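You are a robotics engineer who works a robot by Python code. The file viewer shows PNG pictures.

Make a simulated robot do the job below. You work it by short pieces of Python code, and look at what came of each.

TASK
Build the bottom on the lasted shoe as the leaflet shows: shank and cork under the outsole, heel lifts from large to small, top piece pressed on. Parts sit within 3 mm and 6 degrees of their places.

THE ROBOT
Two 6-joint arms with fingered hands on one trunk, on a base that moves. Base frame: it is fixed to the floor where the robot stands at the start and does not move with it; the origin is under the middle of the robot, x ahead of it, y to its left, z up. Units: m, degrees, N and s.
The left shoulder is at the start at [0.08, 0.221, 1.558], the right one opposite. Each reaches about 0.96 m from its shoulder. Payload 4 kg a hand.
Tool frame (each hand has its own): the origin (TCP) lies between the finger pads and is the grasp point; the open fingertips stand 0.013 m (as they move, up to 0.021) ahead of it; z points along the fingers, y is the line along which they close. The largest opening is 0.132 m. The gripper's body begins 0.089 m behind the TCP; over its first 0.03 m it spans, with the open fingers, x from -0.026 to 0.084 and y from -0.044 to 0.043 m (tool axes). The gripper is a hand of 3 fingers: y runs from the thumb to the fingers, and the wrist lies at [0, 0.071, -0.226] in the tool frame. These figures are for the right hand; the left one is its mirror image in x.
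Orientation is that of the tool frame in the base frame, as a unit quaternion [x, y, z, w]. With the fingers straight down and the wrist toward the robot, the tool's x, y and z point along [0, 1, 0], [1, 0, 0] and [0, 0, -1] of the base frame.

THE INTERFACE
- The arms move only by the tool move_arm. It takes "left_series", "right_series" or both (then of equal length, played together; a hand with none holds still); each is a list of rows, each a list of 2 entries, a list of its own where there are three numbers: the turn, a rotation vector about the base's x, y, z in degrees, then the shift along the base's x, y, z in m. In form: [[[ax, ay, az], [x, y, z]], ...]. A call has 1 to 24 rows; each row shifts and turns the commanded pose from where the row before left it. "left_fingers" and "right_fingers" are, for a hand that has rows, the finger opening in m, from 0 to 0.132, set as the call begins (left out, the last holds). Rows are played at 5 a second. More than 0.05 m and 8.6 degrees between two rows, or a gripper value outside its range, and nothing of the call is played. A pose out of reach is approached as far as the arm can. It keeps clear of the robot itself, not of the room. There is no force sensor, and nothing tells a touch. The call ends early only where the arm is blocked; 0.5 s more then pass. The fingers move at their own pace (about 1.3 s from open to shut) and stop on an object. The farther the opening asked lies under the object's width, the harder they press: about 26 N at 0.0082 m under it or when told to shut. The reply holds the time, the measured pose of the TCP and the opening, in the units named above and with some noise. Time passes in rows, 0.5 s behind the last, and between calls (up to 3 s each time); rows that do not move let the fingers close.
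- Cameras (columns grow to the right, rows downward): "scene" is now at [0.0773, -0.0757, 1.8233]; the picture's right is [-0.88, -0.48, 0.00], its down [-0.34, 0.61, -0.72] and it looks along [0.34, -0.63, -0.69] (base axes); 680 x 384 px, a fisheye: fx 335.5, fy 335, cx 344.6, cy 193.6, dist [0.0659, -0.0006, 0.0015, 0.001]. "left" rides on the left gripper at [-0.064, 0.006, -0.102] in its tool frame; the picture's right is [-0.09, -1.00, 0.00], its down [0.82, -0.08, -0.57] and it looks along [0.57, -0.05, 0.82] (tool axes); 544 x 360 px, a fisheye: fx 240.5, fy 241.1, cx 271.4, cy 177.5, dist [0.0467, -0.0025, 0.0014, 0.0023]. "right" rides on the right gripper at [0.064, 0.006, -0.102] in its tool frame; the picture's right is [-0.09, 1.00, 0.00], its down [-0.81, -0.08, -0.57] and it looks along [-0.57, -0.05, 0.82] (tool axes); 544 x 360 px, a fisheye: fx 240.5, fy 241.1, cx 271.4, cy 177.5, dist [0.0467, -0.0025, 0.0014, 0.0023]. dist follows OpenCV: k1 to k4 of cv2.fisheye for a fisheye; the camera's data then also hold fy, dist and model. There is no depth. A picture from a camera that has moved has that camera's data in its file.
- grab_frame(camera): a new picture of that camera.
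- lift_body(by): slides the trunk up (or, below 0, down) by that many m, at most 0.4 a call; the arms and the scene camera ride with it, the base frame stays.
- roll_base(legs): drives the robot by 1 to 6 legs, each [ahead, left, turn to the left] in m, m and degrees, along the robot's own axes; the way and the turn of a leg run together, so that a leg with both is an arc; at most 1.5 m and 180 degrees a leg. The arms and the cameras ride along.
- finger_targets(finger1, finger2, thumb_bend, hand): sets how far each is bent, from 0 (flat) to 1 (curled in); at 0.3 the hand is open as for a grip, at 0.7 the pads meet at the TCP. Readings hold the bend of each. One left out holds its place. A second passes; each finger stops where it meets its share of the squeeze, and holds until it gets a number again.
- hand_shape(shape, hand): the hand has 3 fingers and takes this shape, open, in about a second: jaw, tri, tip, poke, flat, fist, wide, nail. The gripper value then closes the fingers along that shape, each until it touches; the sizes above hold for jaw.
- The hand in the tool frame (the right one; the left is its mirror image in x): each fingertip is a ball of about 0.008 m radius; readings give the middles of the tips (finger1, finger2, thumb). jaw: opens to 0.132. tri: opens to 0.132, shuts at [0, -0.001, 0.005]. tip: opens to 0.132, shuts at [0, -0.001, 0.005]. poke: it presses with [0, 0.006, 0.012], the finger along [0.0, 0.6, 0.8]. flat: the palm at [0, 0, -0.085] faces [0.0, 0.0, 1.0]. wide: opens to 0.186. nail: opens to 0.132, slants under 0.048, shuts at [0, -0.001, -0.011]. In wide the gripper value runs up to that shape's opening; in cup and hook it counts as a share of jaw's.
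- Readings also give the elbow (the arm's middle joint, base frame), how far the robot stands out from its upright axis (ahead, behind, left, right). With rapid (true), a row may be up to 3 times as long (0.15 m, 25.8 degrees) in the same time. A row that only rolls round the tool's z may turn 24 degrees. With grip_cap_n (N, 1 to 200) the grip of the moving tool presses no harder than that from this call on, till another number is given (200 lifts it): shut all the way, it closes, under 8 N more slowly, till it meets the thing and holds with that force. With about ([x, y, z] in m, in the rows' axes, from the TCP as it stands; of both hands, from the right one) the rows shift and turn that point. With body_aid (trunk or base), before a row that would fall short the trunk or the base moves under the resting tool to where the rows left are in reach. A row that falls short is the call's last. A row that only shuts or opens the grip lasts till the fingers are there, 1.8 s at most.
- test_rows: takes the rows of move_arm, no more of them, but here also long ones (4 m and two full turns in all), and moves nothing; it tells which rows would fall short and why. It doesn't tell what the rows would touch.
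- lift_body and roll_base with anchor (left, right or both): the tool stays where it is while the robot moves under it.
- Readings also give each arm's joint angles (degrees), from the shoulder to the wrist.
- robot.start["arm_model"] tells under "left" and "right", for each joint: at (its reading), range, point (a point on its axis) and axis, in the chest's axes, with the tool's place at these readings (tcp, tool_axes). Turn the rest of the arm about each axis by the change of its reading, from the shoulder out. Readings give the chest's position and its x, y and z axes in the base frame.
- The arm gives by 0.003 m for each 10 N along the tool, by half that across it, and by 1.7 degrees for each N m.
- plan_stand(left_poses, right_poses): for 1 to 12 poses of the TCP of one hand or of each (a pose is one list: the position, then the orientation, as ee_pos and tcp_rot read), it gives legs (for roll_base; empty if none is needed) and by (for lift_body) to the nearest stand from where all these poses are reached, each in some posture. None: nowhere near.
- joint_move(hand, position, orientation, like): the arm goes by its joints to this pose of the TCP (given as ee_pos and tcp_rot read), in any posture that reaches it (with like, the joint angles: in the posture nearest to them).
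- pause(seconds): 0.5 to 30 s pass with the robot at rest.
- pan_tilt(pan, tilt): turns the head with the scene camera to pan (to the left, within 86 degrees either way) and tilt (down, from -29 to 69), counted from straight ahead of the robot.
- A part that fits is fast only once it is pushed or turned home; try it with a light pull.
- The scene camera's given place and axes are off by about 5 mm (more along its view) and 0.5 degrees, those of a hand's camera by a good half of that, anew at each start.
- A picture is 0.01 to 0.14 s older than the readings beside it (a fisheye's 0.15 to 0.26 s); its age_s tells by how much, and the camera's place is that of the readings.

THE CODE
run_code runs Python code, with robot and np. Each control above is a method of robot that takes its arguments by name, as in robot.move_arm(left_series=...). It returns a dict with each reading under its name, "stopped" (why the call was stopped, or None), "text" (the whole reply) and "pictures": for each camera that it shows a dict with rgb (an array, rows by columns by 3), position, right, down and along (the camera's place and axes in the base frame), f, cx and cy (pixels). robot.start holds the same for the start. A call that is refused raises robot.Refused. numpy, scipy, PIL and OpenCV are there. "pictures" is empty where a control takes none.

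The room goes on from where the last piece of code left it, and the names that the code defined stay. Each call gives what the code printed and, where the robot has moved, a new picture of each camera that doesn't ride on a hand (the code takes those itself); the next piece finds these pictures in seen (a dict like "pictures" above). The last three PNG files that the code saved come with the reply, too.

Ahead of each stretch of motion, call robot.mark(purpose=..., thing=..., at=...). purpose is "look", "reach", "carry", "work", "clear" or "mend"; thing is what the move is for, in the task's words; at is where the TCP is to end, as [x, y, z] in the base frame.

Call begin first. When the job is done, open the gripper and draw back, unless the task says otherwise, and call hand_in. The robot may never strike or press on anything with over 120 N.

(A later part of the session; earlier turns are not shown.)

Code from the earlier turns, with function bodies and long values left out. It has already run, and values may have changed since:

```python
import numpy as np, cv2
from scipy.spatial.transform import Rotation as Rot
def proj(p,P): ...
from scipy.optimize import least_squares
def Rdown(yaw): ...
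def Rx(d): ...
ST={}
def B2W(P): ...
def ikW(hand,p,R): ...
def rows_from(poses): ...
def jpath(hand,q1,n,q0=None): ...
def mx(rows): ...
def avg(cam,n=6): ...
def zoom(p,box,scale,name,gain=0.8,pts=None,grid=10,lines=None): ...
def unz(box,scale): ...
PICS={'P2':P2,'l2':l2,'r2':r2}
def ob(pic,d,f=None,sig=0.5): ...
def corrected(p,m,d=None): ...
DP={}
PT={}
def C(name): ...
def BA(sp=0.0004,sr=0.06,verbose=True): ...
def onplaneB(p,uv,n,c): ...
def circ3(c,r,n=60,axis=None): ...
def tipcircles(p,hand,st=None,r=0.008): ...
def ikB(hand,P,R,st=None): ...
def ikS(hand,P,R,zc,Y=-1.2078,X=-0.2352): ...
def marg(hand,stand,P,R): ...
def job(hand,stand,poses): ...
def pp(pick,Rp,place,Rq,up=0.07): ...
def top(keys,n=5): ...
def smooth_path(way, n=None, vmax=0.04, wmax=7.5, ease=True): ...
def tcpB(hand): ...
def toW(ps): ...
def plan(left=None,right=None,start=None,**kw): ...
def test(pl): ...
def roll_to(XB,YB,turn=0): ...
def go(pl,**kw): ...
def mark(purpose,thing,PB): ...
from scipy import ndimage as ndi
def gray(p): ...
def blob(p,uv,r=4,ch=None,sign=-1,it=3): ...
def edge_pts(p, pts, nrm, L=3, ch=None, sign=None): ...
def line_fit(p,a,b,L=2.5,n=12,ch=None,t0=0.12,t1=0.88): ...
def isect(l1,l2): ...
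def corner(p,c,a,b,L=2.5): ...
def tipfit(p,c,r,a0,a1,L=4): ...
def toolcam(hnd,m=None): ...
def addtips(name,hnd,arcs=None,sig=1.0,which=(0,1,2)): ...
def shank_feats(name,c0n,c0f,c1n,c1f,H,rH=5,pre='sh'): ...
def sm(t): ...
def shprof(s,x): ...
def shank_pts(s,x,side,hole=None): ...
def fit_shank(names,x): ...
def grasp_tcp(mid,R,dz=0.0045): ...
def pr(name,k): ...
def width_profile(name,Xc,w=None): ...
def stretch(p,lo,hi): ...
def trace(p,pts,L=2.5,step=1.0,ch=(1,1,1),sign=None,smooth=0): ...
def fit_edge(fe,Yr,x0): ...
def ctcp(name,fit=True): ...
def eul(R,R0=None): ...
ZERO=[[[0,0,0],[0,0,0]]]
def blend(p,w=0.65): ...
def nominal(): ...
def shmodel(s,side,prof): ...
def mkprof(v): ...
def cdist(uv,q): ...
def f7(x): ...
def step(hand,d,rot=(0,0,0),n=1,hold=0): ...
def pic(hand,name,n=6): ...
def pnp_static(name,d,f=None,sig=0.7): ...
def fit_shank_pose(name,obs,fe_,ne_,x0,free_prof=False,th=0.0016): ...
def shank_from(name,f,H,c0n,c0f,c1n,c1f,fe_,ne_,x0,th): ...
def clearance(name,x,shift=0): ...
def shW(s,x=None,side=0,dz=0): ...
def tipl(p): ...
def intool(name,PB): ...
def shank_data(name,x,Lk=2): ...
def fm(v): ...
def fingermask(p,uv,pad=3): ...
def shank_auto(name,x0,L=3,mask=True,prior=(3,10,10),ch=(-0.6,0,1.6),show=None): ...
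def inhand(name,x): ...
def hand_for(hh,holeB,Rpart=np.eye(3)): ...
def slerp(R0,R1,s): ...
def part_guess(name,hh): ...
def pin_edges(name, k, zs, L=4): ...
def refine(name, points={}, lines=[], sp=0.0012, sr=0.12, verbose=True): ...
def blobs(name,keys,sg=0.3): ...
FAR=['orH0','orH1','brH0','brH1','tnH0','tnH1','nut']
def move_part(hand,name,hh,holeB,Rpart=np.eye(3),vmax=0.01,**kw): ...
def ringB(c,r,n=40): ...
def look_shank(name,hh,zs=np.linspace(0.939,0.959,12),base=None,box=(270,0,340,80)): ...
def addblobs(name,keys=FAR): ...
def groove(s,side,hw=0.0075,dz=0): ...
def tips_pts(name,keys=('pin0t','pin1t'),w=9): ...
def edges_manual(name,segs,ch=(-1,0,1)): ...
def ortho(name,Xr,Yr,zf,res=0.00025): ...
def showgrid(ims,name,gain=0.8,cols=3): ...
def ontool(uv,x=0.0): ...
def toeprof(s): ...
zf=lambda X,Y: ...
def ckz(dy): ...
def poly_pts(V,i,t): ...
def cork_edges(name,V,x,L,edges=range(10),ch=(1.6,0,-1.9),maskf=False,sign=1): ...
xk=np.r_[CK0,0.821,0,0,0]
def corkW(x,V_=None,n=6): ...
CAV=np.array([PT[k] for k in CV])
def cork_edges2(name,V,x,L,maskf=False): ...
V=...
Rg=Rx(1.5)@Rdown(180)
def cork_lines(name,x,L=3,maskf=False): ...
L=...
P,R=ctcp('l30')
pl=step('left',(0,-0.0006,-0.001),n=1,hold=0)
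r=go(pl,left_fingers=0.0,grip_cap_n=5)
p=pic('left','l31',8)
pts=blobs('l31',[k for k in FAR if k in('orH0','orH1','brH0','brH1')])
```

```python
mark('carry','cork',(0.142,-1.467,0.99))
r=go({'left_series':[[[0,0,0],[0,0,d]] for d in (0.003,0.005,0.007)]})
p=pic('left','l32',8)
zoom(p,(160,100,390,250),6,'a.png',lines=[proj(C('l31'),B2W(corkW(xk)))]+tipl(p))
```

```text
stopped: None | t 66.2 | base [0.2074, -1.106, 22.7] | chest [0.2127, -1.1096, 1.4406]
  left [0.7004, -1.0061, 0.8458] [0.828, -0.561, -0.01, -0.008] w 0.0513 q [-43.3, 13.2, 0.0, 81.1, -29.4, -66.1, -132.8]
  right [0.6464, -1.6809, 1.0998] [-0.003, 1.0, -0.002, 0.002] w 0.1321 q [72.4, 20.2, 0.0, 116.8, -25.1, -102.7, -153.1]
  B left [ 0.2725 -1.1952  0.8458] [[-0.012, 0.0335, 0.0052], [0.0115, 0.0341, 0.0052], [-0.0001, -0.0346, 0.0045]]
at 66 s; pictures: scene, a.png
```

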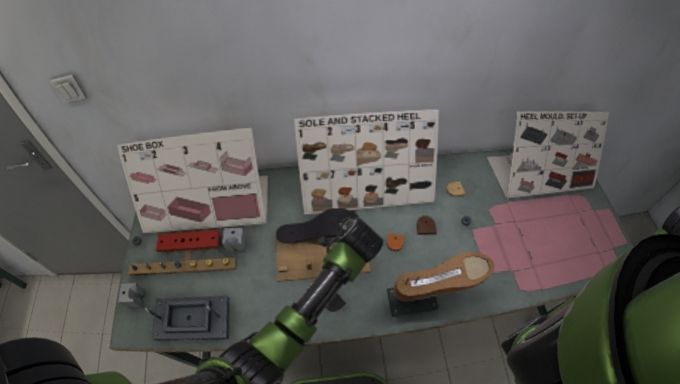

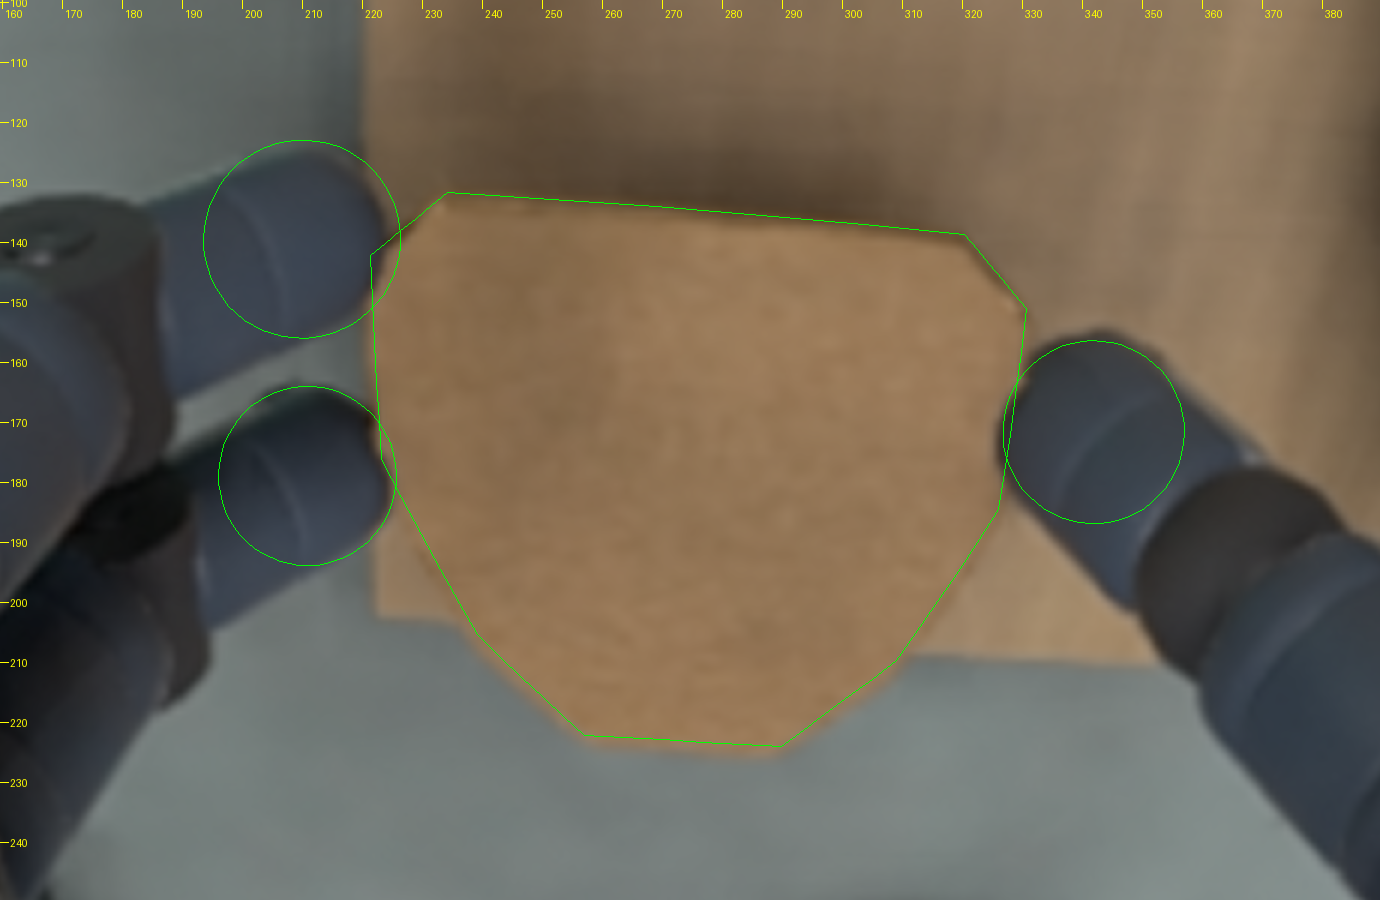

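```python
def tipmask(name,extra=2.5):
    p=PICS[name]; T=tipl(p); cs=[(t.mean(0),np.linalg.norm(t-t.mean(0),axis=1).mean()) for t in T]
    return lambda uv: np.all([np.linalg.norm(uv-c,axis=1)>r+extra for c,r in cs],axis=0)
def fit_cork(name,x0,L=3,sp=(0.003,0.003,0.001),sr=(1.5,1.5,3),it=3,edges=None):
    x=x0.copy()
    for k in range(it):
        E=cork_edges2(name,V,x,L,tipmask(name))
        if edges is not None: E=[e for e in E if e[0] in edges]
        c=C(name)
        def f(x):
            R=Rot.from_rotvec(x[3:6]).as_matrix()
            return np.concatenate([((proj(c,B2W(poly_pts(V,i,t)@R.T+x[:3]))-q)*n).sum(1)/0.5 for i,t,q,n in E]+[(x[:3]-x0[:3])/np.array(sp),(x[3:]-x0[3:])/np.radians(sr)])
        s=least_squares(f,x,loss='soft_l1',x_scale=0.001); x=s.x
    cov=np.linalg.inv(s.jac.T@s.jac); sd=np.sqrt(np.diag(cov))
    print(name,'cork',x[:3].round(4),np.degrees(x[3:]).round(2),'+-',(sd[:3]*1000).round(2),np.degrees(sd[3:]).round(2),'rms',np.sqrt(np.mean(s.fun[:-6]**2)).round(2))
    return x,E
refine('l31',blobs('l31',['orH0','orH1','brH0','brH1']),cork_lines('l31',xk,3,tipmask('l31')))
x31,E=fit_cork('l31',xk)
hk=inhand('l31',x31); print(hk[0],eul(ctcp('l31')[1]@hk[1],np.eye(3)))
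refine('l32',blobs('l32',['orH0','orH1','brH0','brH1']))
x32,E=fit_cork('l32',part_guess('l32',hk)); hk2=inhand('l32',x32); print(hk2[0],Rot.from_matrix(hk2[1]@hk[1].T).as_rotvec()*57.3)
TK=np.array([0.1418,-1.4512,0.9774])
Pq,Rq=hand_for(hk,TK); print(Pq,eul(Rq,Rdown(180)))
way=[((0.269,-1.225,0.93),Rq),((0.236,-1.33,1.012),Rq),(Pq+[0.01,0.012,0.036],Rq),(Pq+[0,0,0.022],Rq)]
pl=plan(left=way,vmax=0.035); test(pl)
```

```text
l31 shift B mm [ 0.67  0.03 -2.74] +- [0.23 0.16 0.23] rot [-0.14  0.01  0.03]
    {'orH0': [-0.3, 0.2], 'orH1': [-0.1, 0.2], 'brH0': [0.1, -0.3], 'brH1': [-0.0, 0.0]} [-0.19, -0.05, 0.22, 0.01, -0.18, 0.11, 0.03, 0.55, -0.07, 0.04]
l31 cork [ 0.2722 -1.1808  0.8232] [-0.77 -0.39 -0.8 ] +- [0.15 0.14 0.3 ] [0.22 0.37 0.3 ] rms 1.16
[-0.016   0.0001  0.0042] [-0.77 -0.39 -0.8 ]
l32 shift B mm [-0.79  0.53 -1.54] +- [0.62 1.17 1.12] rot [0.12 0.05 0.08]
    {'orH0': [-0.1, 0.1], 'orH1': [-0.2, 0.0], 'brH0': [0.3, -0.1], 'brH1': [0.1, -0.1]} []
l32 cork [ 0.2715 -1.1784  0.8401] [-0.5  -0.61 -0.63] +- [0.15 0.13 0.3 ] [0.22 0.36 0.28] rms 0.83
[-0.0161  0.0002  0.0041] [ 0.2967 -0.0654 -0.1857]
[ 0.1421 -1.4674  0.981 ] [2.13 0.33 0.65]
left rows 12 max [0.521 0.043] min margin 24.7 end q [ -70.   44.    0.   58.  -38.  -88. -114.]
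every row is in reach
left fingertips at the last pose, as now bent (base frame): [[0.645, -1.312, 0.997], [0.654, -1.334, 0.997], [0.713, -1.296, 0.998]]
at 66 s; pictures: scene
```

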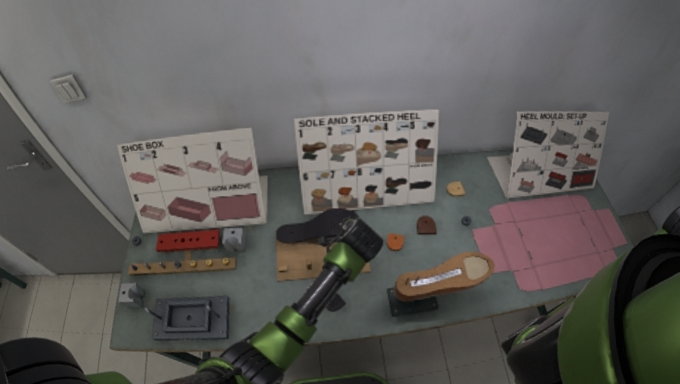

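```python
mark('carry','cork',Pq+[0,0,0.012])
r=go(pl)
p=pic('left','l33',8)
x=part_guess('l33',hk)
zoom(p,(0,0,544,360),2.5,'a.png',lines=[proj(C('l33'),B2W(corkW(x))),proj(C('l33'),B2W(np.vstack([CAV,CAV[:1]])))],grid=20)
zoom(p,(160,80,390,250),6,'b.png')
```

```text
stopped: None | t 69.1 | base [0.2074, -1.106, 22.7] | chest [0.2118, -1.1112, 1.4408]
  left [0.6819, -1.311, 1.0013] [0.833, -0.553, -0.018, -0.008] w 0.051 q [-70.7, 44.0, 0.0, 57.7, -37.8, -88.7, -113.5]
  right [0.6463, -1.6807, 1.0999] [-0.003, 1.0, -0.002, 0.002] w 0.1321 q [72.3, 20.1, 0.0, 117.1, -25.2, -102.8, -153.2]
  B left [ 0.1411 -1.471   1.0013] [[-0.012, 0.0335, 0.0052], [0.0115, 0.0341, 0.0052], [-0.0005, -0.0337, 0.0043]]
at 69 s; pictures: scene, a.png, b.png
```

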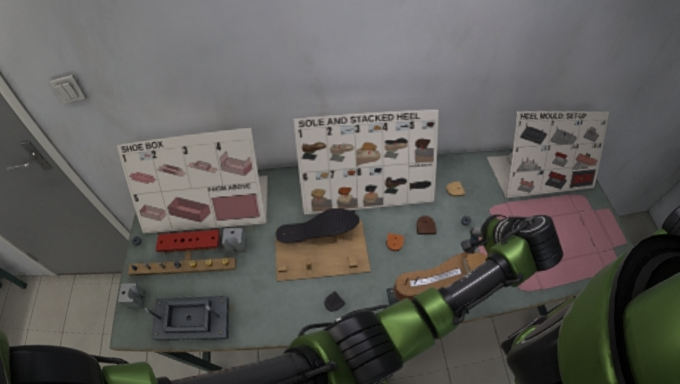

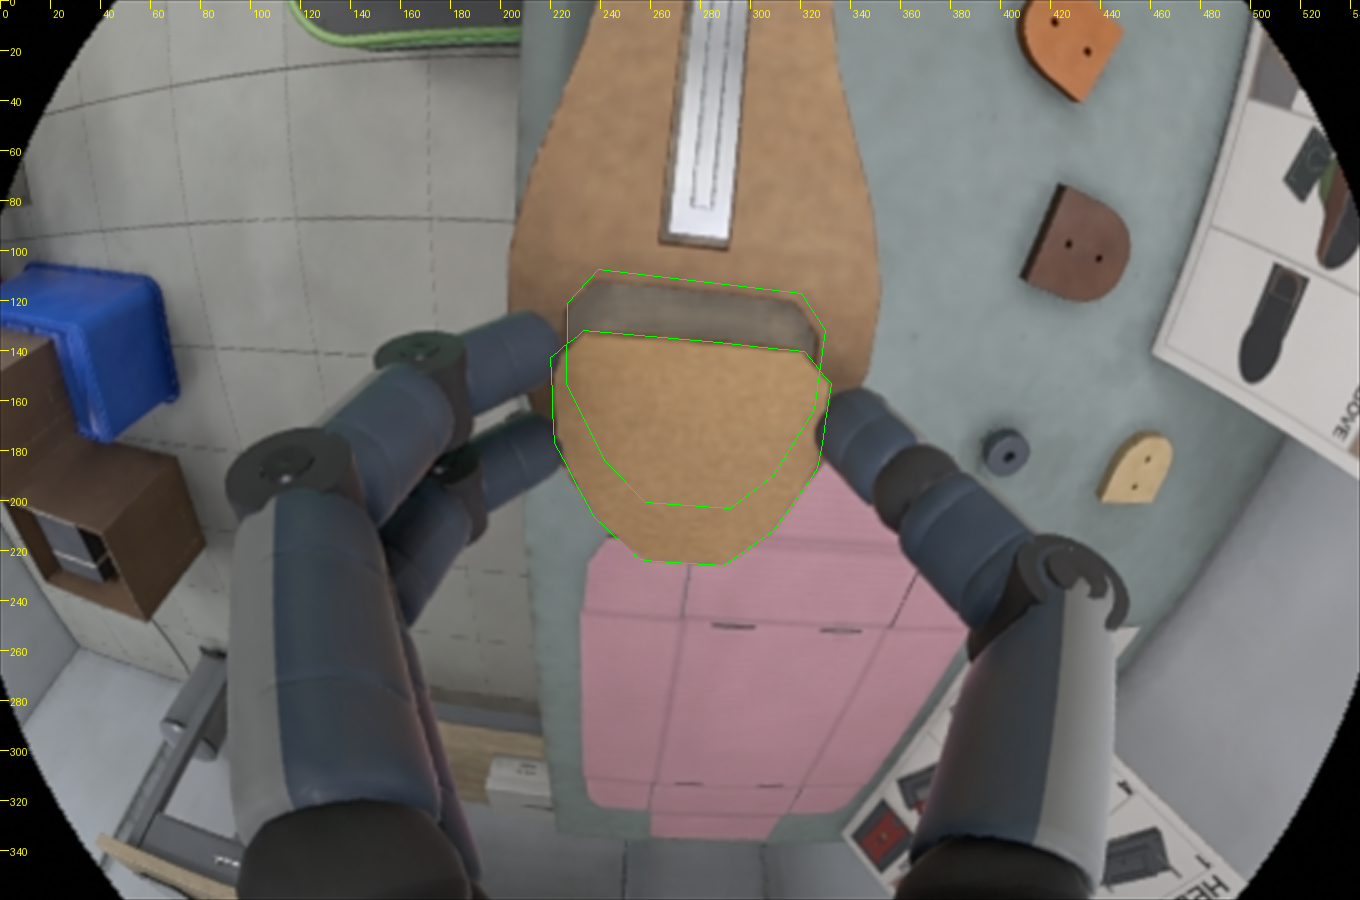

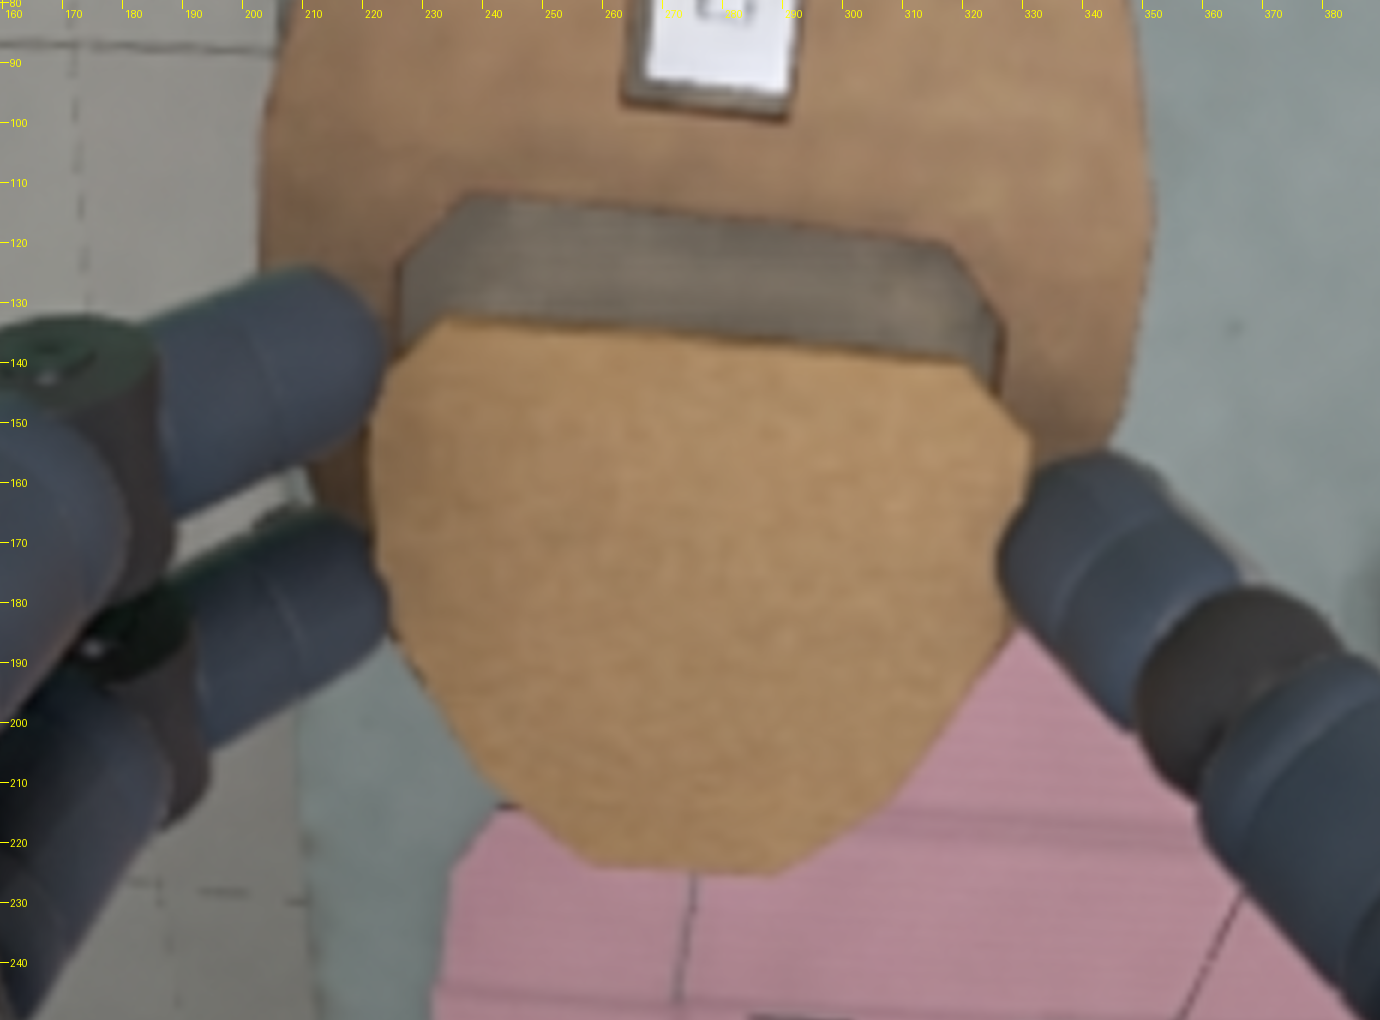

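```python
print(FAR)
def cav_lines(name,x,L=4,edges=(9,0,1,7,8),sg=0.4):
    p=PICS[name]; c=C(name); out=[]; cen=proj(c,B2W(CAV.mean(0)))[0]
    poly=proj(c,B2W(corkW(x))).astype(np.float32); tm=tipmask(name,2.0)
    for i in edges:
        a,b=CAV[i],CAV[(i+1)%10]; e=proj(c,B2W(np.array([a,b]))); m=int(np.clip(np.linalg.norm(e[1]-e[0])/2,3,24)); t=np.linspace(0.15,0.85,m)[:,None]
        A=a+(b-a)*t; uv=proj(c,B2W(A)); d=(e[1]-e[0])/np.linalg.norm(e[1]-e[0]); n=np.array([-d[1],d[0]]); n*=np.sign((cen-uv[0])@n)
        ok=np.array([cv2.pointPolygonTest(poly,(float(u),float(v)),True)<-3 for u,v in uv])&tm(uv)
        if ok.sum()<2: continue
        q,st=edge_pts(p,uv[ok],n,L,ch=(1.0,0,-0.6),sign=-1); g=st>2.5
        if g.sum(): out.append((A[ok][g],q[g],np.tile(n,(g.sum(),1)),sg))
    return out
pts=blobs('l33',FAR); refine('l33',pts)
for L_ in (5,3):
    x=part_guess('l33',hk); Ls=cav_lines('l33',x,L_); refine('l33',pts,Ls,sp=0.002)
x33,E=fit_cork('l33',part_guess('l33',hk)); hk3=inhand('l33',x33); print(hk3[0],Rot.from_matrix(hk3[1]@hk[1].T).as_rotvec()*57.3)
print(ctcp('l33')[0])
zoom(p,(160,80,390,250),6,'b.png',lines=[proj(C('l33'),B2W(corkW(x33))),proj(C('l33'),B2W(np.vstack([CAV,CAV[:1]])))],pts=np.vstack([l[1] for l in Ls]+[e[2] for e in E]))
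```

```text
['orH0', 'orH1', 'brH0', 'brH1', 'tnH0', 'tnH1', 'nut']
l33 shift B mm [0.68 1.12 0.88] +- [0.65 0.86 0.79] rot [ 0.15 -0.01 -0.04]
    {'orH0': [0.1, -0.0], 'orH1': [0.1, -0.1], 'brH0': [0.0, -0.0], 'brH1': [0.0, 0.1], 'tnH0': [-0.1, 0.1], 'tnH1': [-0.1, -0.1], 'nut': [0.0, -0.0]} []
l33 shift B mm [0.88 1.89 0.59] +- [0.15 0.21 0.37] rot [ 0.07 -0.01 -0.11]
    {'orH0': [0.1, -0.0], 'orH1': [0.1, -0.1], 'brH0': [0.0, 0.0], 'brH1': [-0.0, 0.2], 'tnH0': [-0.1, 0.1], 'tnH1': [-0.1, -0.2], 'nut': [0.0, 0.0]} [-0.01, 0.01, 0.03, -0.02]
l33 shift B mm [0.88 1.85 0.48] +- [0.15 0.22 0.38] rot [ 0.07 -0.02 -0.11]
    {'orH0': [0.1, -0.1], 'orH1': [0.1, -0.1], 'brH0': [0.0, 0.0], 'brH1': [-0.0, 0.2], 'tnH0': [-0.1, 0.1], 'tnH1': [-0.1, -0.1], 'nut': [0.0, 0.0]} [-0.01, 0.03, 0.04, -0.0]
l33 cork [ 0.1413 -1.4533  0.998 ] [0.77 0.69 0.93] +- [0.14 0.12 0.29] [0.21 0.32 0.27] rms 0.55
[-0.0156  0.0003  0.0041] [-0.6578 -0.5634 -0.7911]
[ 0.1418 -1.469   1.0015]
at 69 s; pictures: b.png
```

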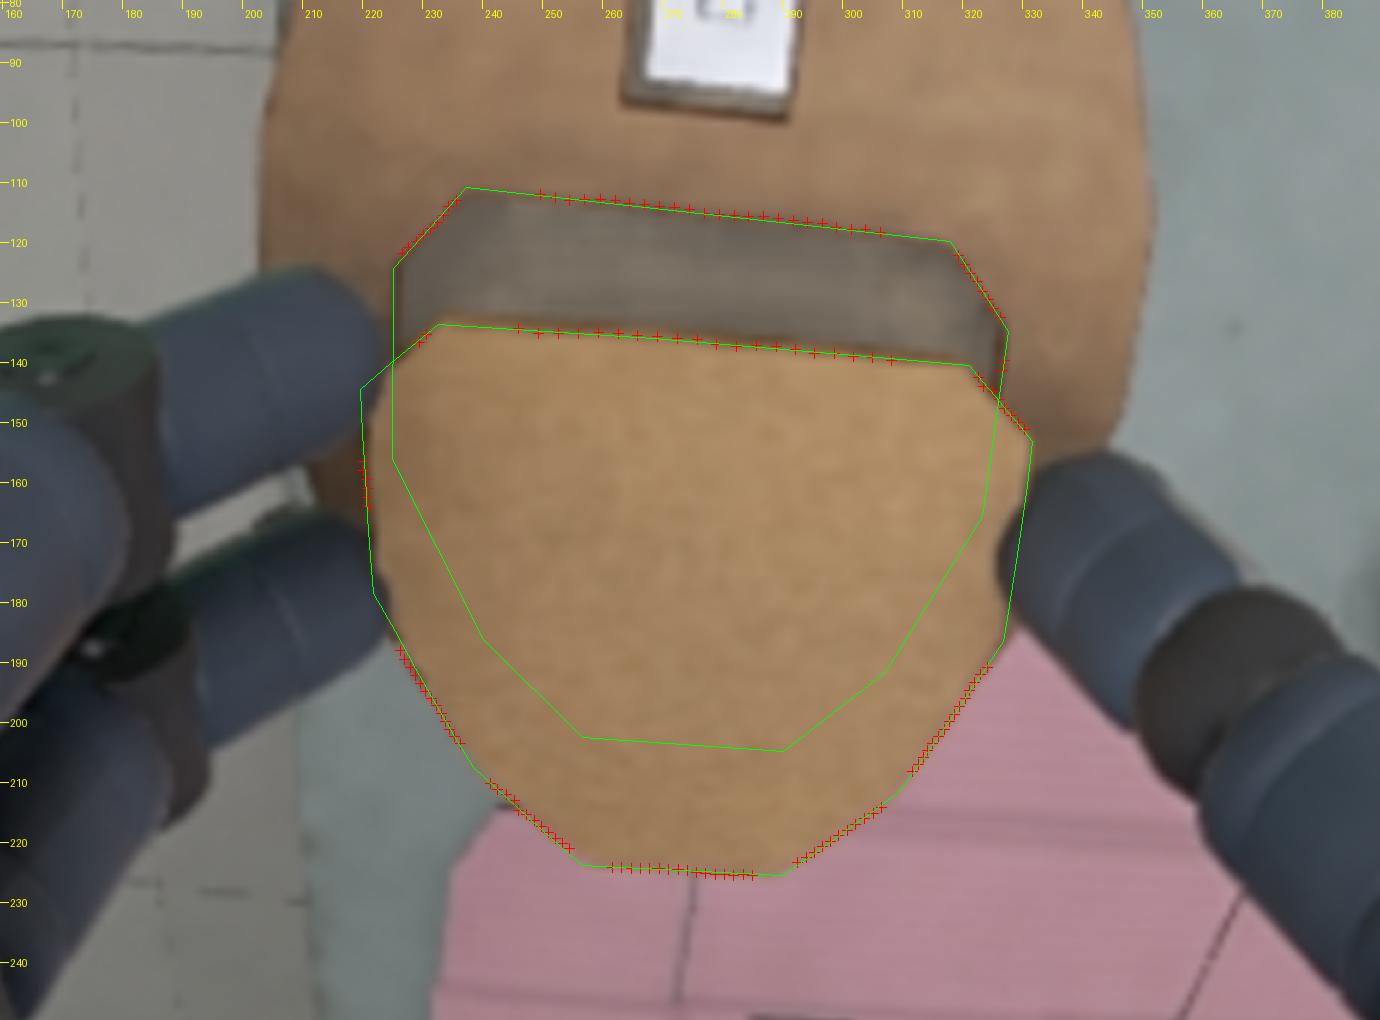

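```python
gx,gy=np.meshgrid(np.arange(-0.03,0.03,0.0004),np.arange(-0.062,0.002,0.0004))
Vp=V.astype(np.float32)*1000
ins=np.array([cv2.pointPolygonTest(Vp,(float(a*1000),float(b*1000)),True)>3.5 for a,b in zip(gx.ravel(),gy.ravel())])
G=np.c_[gx.ravel(),gy.ravel(),ckz(gy.ravel())][ins]
def hp(name,s1=0.7,s2=2.5):
    g=np.log(gray(PICS[name])+1); return ndi.gaussian_filter(g,s1)-ndi.gaussian_filter(g,s2)
def tex(name,x,H):
    uv=proj(C(name),B2W(G@Rot.from_rotvec(x[3:6]).as_matrix().T+x[:3])); return ndi.map_coordinates(H,[uv[:,1],uv[:,0]],order=3,prefilter=False)
H0=ndi.spline_filter(hp('l30')); t0=tex('l30',xk,H0)
print('pre',inhand('l30',xk)[0])
for nm,x0 in(('l31',x31),('l32',x32),('l33',x33)):
    H=ndi.spline_filter(hp(nm))
    f=lambda x:np.r_[(tex(nm,x,H)-t0)/t0.std()/3,(x[3:5]-x0[3:5])/np.radians(1.0)]
    s=least_squares(f,x0,x_scale=0.001,diff_step=None,loss='soft_l1'); 
    h=inhand(nm,s.x); sd=np.sqrt(np.diag(np.linalg.inv(s.jac.T@s.jac)))
    print(nm,s.x[:3].round(4),np.degrees(s.x[3:]).round(2),'corr',np.corrcoef(tex(nm,s.x,H),t0)[0,1].round(3),'inhand',h[0],(sd[:3]*1000).round(2))
```

```text
pre [-0.0144  0.0003  0.0079]
l31 [ 0.2722 -1.1816  0.8221] [-1.   -0.15 -0.31] corr 0.91 inhand [-0.0151  0.0001  0.0052] [0.05 0.1  0.2 ]
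l32 [ 0.2715 -1.1793  0.8391] [-0.78 -0.1  -0.31] corr 0.902 inhand [-0.0152  0.0001  0.0052] [0.05 0.1  0.2 ]
l33 [ 0.1414 -1.4538  0.997 ] [0.37 0.37 0.62] corr 0.85 inhand [-0.015   0.0001  0.0051] [0.05 0.1  0.21]
at 69 s; pictures: none, as the robot has not moved
```

```python
x33=s.x.copy(); hk=inhand('l33',x33)
def clear(o,yaw=0):
    c,s_=np.cos(np.radians(yaw)),np.sin(np.radians(yaw)); Pn=V@np.array([[c,-s_],[s_,c]]).T+o; out=[]
    for i in range(10):
        a,b=CAV[i,:2],CAV[(i+1)%10,:2]; d=(b-a)/np.linalg.norm(b-a); n=np.array([-d[1],d[0]]); n*=np.sign((CAV[:,:2].mean(0)-a)@n)
        out.append(((Pn-a)@n).min())
    return np.array(out)*1000
for Y in(-1.4512,-1.4508,-1.4504,-1.450): print(Y,clear(np.array([0.1418,Y])).round(1))
from scipy.optimize import minimize
s2=minimize(lambda v:-clear(v[:2]/1000,v[2]).min(),[141.8,-1450.8,0],method='Nelder-Mead'); print(s2.x,clear(s2.x[:2]/1000,s2.x[2]).round(1))
```

```text
-1.4512 [1.1 1.4 1.6 0.9 0.2 1.3 1.2 1.3 1.  1.6]
-1.4508 [0.9 1.4 1.7 1.2 0.6 1.6 1.3 1.3 0.7 1.2]
-1.4504 [0.6 1.3 1.9 1.4 1.  1.8 1.4 1.2 0.5 0.8]
-1.45 [0.4 1.3 2.1 1.7 1.4 2.  1.5 1.2 0.2 0.4]
[  141.7013 -1450.6954     0.0001] [0.7 1.3 1.7 1.2 0.7 1.7 1.4 1.3 0.7 1.1]
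at 69 s; pictures: none, as the robot has not moved
```

```python
TK=np.array([0.1417,-1.4508,0.9774])
r=move_part('left','l33',hk,TK+[0,0,0.0125],vmax=0.004)
def look_cork(name,prev):
    p=pic('left',name,8); DP[name]=DP[prev].copy()
    pts=blobs(name,FAR); refine(name,pts,verbose=False)
    for L_ in (5,3):
        Ls=cav_lines(name,part_guess(name,hk),L_); refine(name,pts,Ls,sp=0.002,verbose=L_==3)
    x0=part_guess(name,hk); H=ndi.spline_filter(hp(name))
    f=lambda x:np.r_[(tex(name,x,H)-t0)/t0.std()/3,(x[3:5]-x0[3:5])/np.radians(1.0)]
    x=least_squares(f,x0,x_scale=0.001,loss='soft_l1').x
    print(name,'tcp',ctcp(name)[0],'cork',x[:3].round(4),np.degrees(x[3:]).round(2),'corr',np.corrcoef(tex(name,x,H),t0)[0,1].round(3),'inhand',inhand(name,x)[0],'clear',clear(x[:2],np.degrees(x[5])).round(1))
    zoom(p,(160,80,390,250),6,'b.png',lines=[proj(C(name),B2W(corkW(x))),proj(C(name),B2W(np.vstack([CAV,CAV[:1]])))],pts=np.vstack([l[1] for l in Ls]))
    return x
x34=look_cork('l34','l33')
```

```text
delta mm [ 0.1  3.  -7. ] rot [-0.37 -0.37 -0.62]
left rows 2 max [0.408 0.004] min margin 27.3 end q [ -70.   43.    0.   58.  -38.  -87. -114.]
stopped: None | t 70.0 | base [0.2074, -1.106, 22.7] | chest [0.2117, -1.1111, 1.4408]
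  left [0.679, -1.3069, 0.9944] [0.829, -0.558, -0.013, -0.008] w 0.051 q [-70.7, 42.4, 0.0, 59.2, -37.9, -87.7, -113.6]
  right [0.6462, -1.6808, 1.0999] [-0.003, 1.0, -0.002, 0.002] w 0.1321 q [72.3, 20.2, 0.0, 117.0, -25.2, -102.8, -153.2]
  B left [ 0.14   -1.4661  0.9944] [[-0.012, 0.0335, 0.0052], [0.0115, 0.0341, 0.0052], [-0.0005, -0.0337, 0.0043]]
l34 shift B mm [ 0.21 -1.85 -0.3 ] +- [0.14 0.22 0.37] rot [ 0.2  -0.06  0.1 ]
    {'orH0': [0.0, -0.1], 'orH1': [0.1, -0.2], 'brH0': [0.0, 0.0], 'brH1': [-0.0, 0.2], 'tnH0': [-0.0, -0.1], 'tnH1': [0.1, -0.1], 'nut': [-0.0, 0.0]} [-0.02, 0.08, 0.02, 0.05]
l34 tcp [ 0.1407 -1.4679  0.9937] cork [ 0.1405 -1.4528  0.989 ] [-0.28 -0.19  0.11] corr 0.868 inhand [-0.0149  0.0001  0.0052] clear [ 1.1  0.1 -0.2 -1.  -1.3  1.4  2.   2.7  3.   3.2]
at 70 s; pictures: scene, b.png
```

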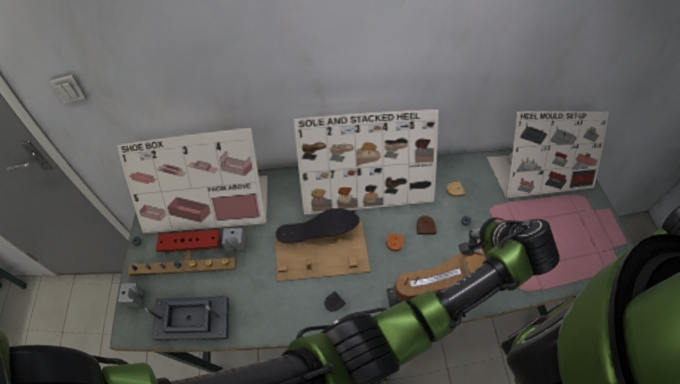

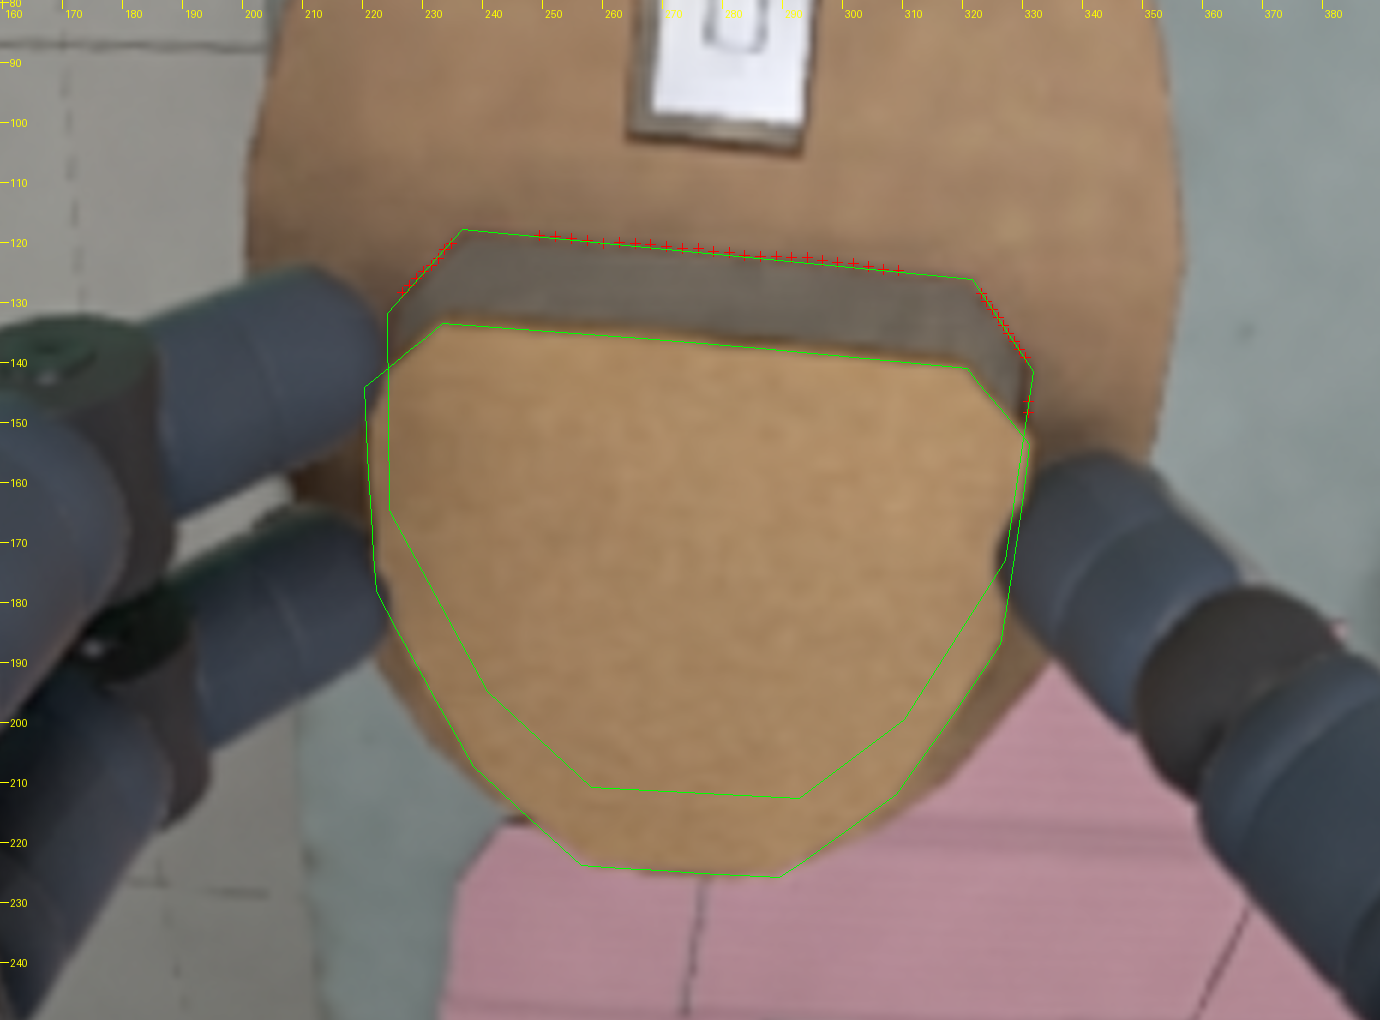

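```python
r=go(step('left',(0.0012,0.002,-0.0015),n=1))
x35=look_cork('l35','l34'); print(ST['left_bend'])
```

```text
stopped: None | t 70.5 | base [0.2074, -1.106, 22.7] | chest [0.2118, -1.1112, 1.4408]
  left [0.6801, -1.3049, 0.9936] [0.829, -0.558, -0.013, -0.008] w 0.051 q [-70.5, 42.2, 0.0, 59.5, -37.8, -87.6, -113.8]
  right [0.6463, -1.681, 1.0998] [-0.003, 1.0, -0.002, 0.002] w 0.1321 q [72.3, 20.2, 0.0, 117.0, -25.2, -102.8, -153.2]
  B left [ 0.1418 -1.4647  0.9936] [[-0.012, 0.0335, 0.0052], [0.0115, 0.0341, 0.0052], [-0.0005, -0.0337, 0.0043]]
l35 shift B mm [-0.9  -1.23 -1.54] +- [0.15 0.21 0.39] rot [-0.01 -0.08  0.03]
    {'orH0': [-0.0, -0.1], 'orH1': [0.0, -0.1], 'brH0': [0.1, 0.0], 'brH1': [0.1, 0.2], 'tnH0': [-0.1, 0.1], 'tnH1': [0.1, -0.0], 'nut': [-0.0, 0.0]} [-0.04, 0.07, 0.06]
l35 tcp [ 0.141  -1.4663  0.9918] cork [ 0.1408 -1.4512  0.987 ] [-0.55 -0.12  0.  ] corr 0.889 inhand [-0.015   0.0001  0.0052] clear [0.4 0.4 0.7 0.2 0.2 2.1 2.2 2.3 1.7 1.6]
[0.54, 0.54, 0.55]
at 70 s; pictures: scene, b.png
```

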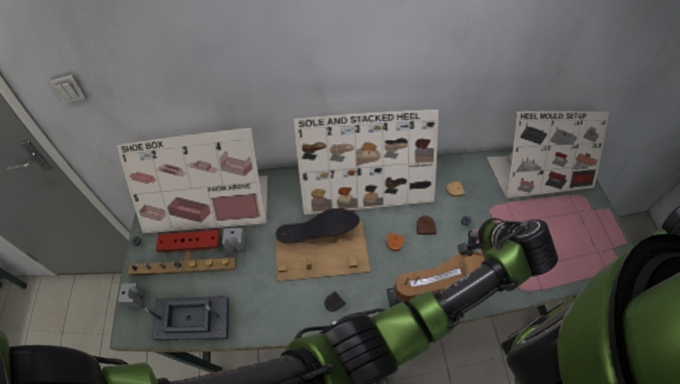

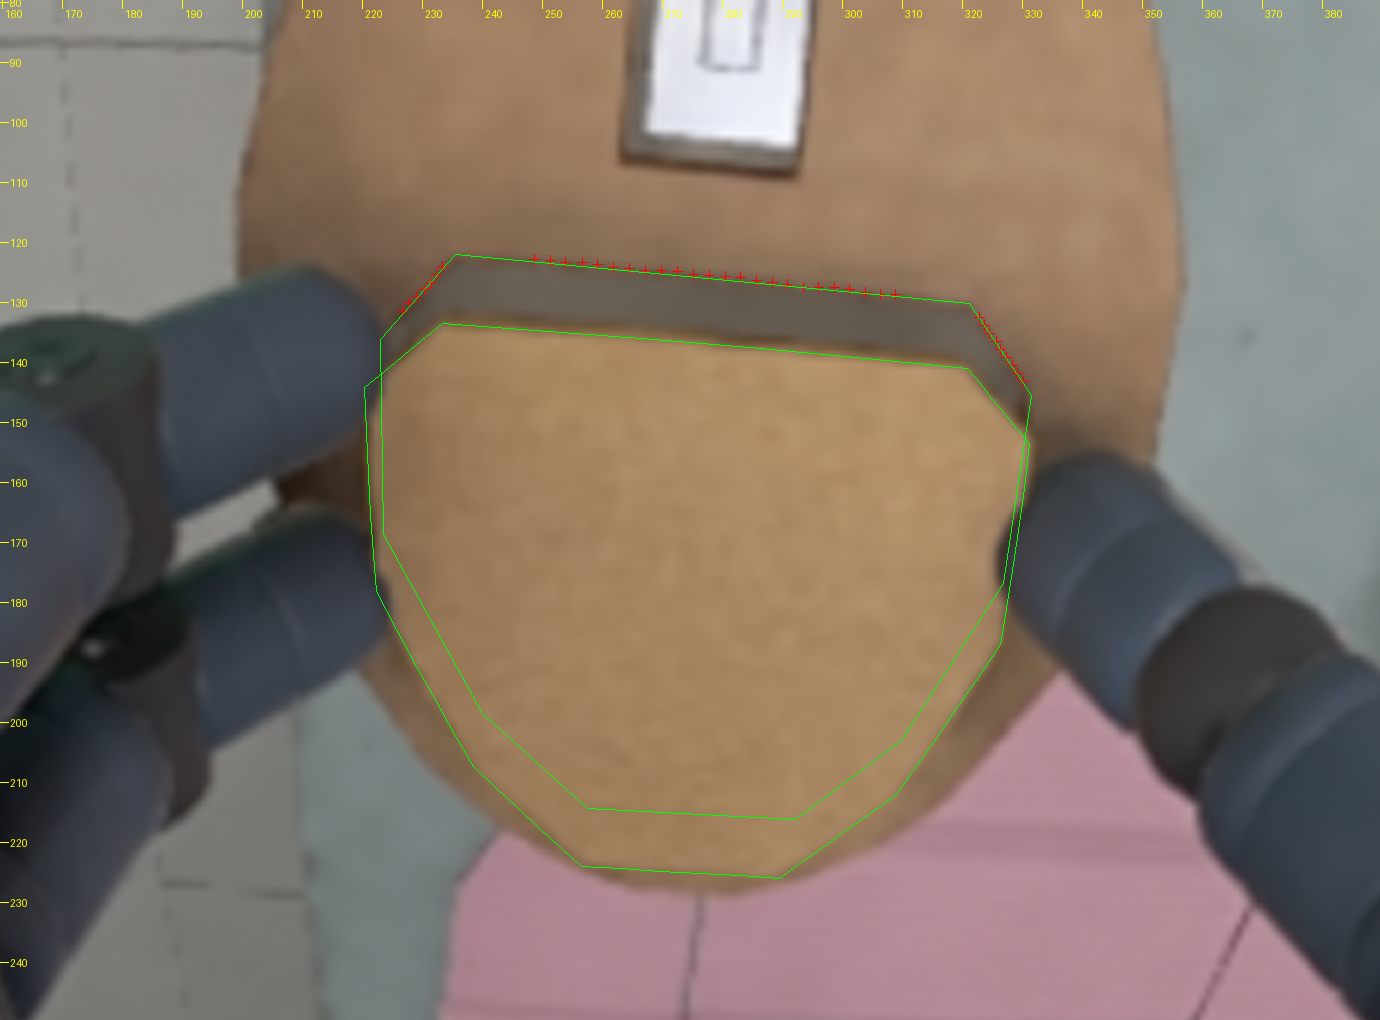

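```python
r=go(step('left',(0.0009,0.0004,-0.0013),n=1))
x36=look_cork('l36','l35'); print(ST['left_bend'])
```

```text
stopped: None | t 70.9 | base [0.2074, -1.106, 22.7] | chest [0.2115, -1.1111, 1.4408]
  left [0.6803, -1.3046, 0.9934] [0.829, -0.558, -0.013, -0.008] w 0.0515 q [-70.4, 42.1, 0.0, 59.6, -37.7, -87.5, -113.8]
  right [0.6461, -1.6809, 1.1] [-0.003, 1.0, -0.002, 0.002] w 0.1321 q [72.3, 20.2, 0.0, 117.0, -25.2, -102.8, -153.2]
  B left [ 0.1421 -1.4644  0.9934] [[-0.012, 0.0335, 0.0052], [0.0115, 0.0341, 0.0052], [-0.0005, -0.0337, 0.0043]]
l36 shift B mm [ 0.28  0.25 -1.28] +- [0.2  0.26 0.45] rot [-0.   -0.06  0.03]
    {'orH0': [-0.1, -0.1], 'orH1': [-0.1, -0.0], 'brH0': [0.1, -0.0], 'brH1': [0.1, 0.2], 'tnH0': [-0.1, 0.1], 'tnH1': [0.0, -0.1], 'nut': [0.2, 0.0]} [-0.06, 0.06, 0.1]
l36 tcp [ 0.1424 -1.4646  0.9919] cork [ 0.1422 -1.4496  0.987 ] [-0.64 -0.08 -0.01] corr 0.889 inhand [-0.0149  0.0001  0.0053] clear [ 0.4  1.8  2.6  2.3  1.8  1.9  1.2  0.7 -0.4 -0. ]
[0.54, 0.54, 0.55]
at 71 s; pictures: scene, b.png
```

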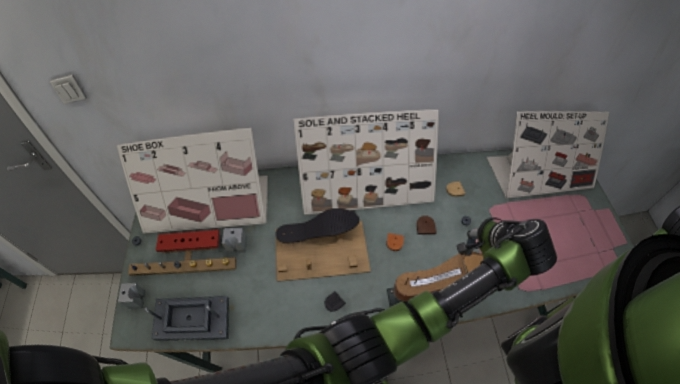

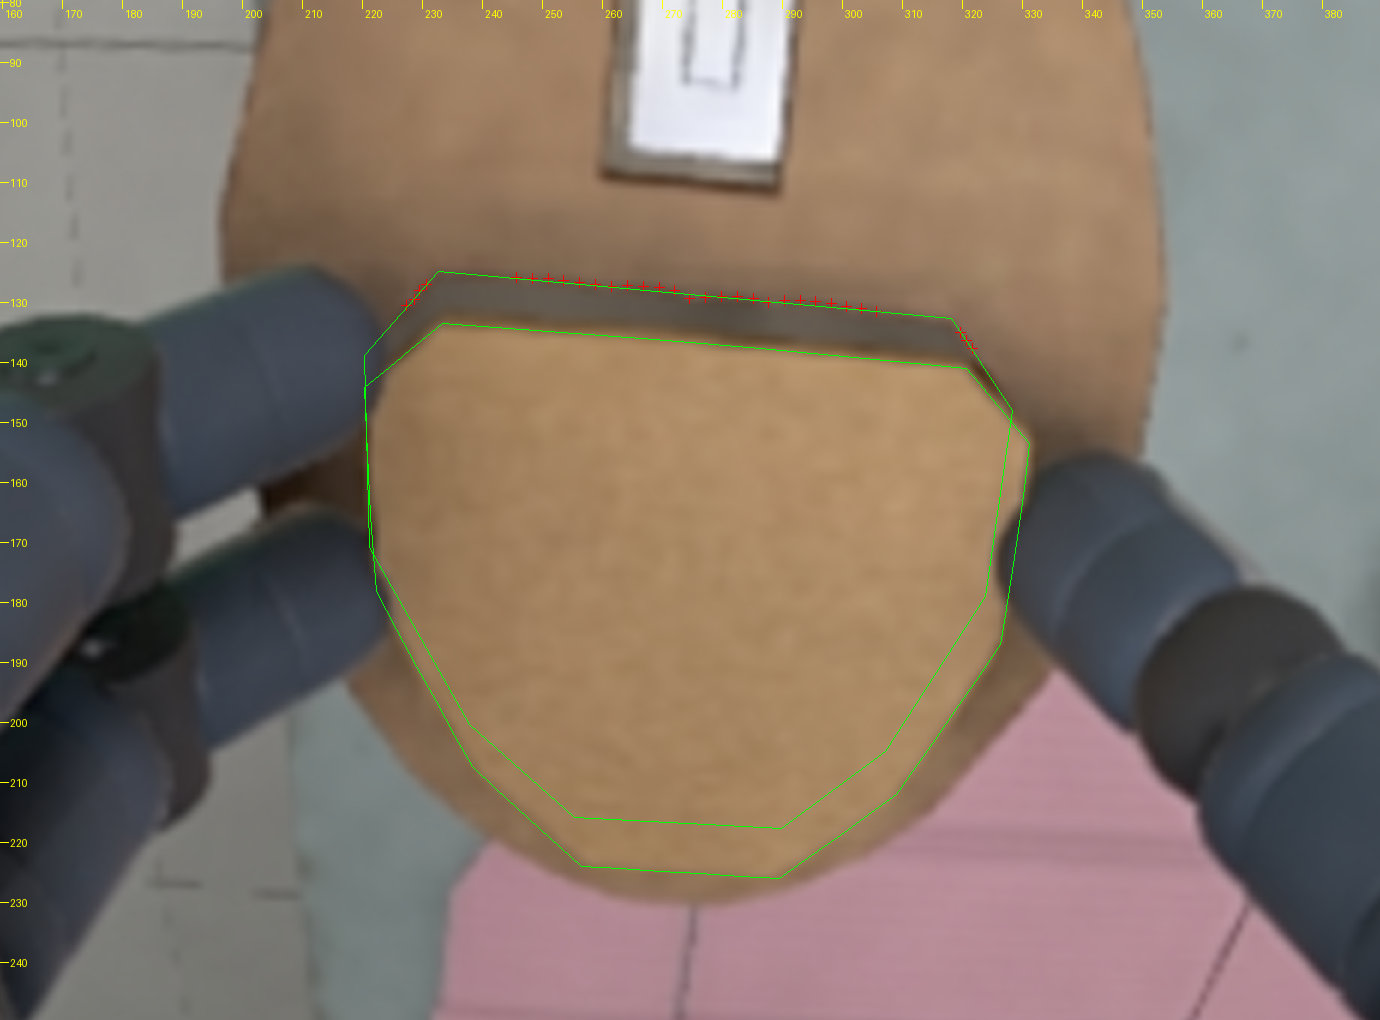

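```python
r=go(step('left',(-0.0004,-0.001,0.0002),n=1))
x37=look_cork('l37','l36'); print(ST['left_bend'])
```

```text
stopped: None | t 71.3 | base [0.2074, -1.106, 22.7] | chest [0.2113, -1.1107, 1.4407]
  left [0.6806, -1.3048, 0.9933] [0.829, -0.558, -0.013, -0.007] w 0.0515 q [-70.4, 42.3, 0.0, 59.2, -37.7, -87.4, -113.7]
  right [0.6459, -1.6806, 1.1001] [-0.003, 1.0, -0.002, 0.002] w 0.1321 q [72.3, 20.2, 0.0, 117.0, -25.2, -102.7, -153.1]
  B left [ 0.1423 -1.4647  0.9933] [[-0.012, 0.0335, 0.0052], [0.0115, 0.0341, 0.0052], [-0.0005, -0.0337, 0.0043]]
l37 shift B mm [ 0.22  0.55 -2.02] +- [0.2  0.28 0.44] rot [-0.13 -0.06 -0.01]
    {'orH0': [-0.1, 0.1], 'orH1': [-0.1, -0.0], 'brH0': [0.1, -0.0], 'brH1': [0.0, 0.2], 'tnH0': [-0.0, 0.1], 'tnH1': [0.1, -0.1], 'nut': [0.1, 0.2]} [0.0, 0.02, 0.04]
l37 tcp [ 0.1425 -1.4646  0.9915] cork [ 0.1423 -1.4495  0.9866] [-1.16  0.13 -0.09] corr 0.891 inhand [-0.0149  0.0002  0.0053] clear [ 0.5  1.8  2.6  2.3  1.8  1.9  1.2  0.7 -0.5 -0. ]
[0.54, 0.54, 0.55]
at 71 s; pictures: scene, b.png
```

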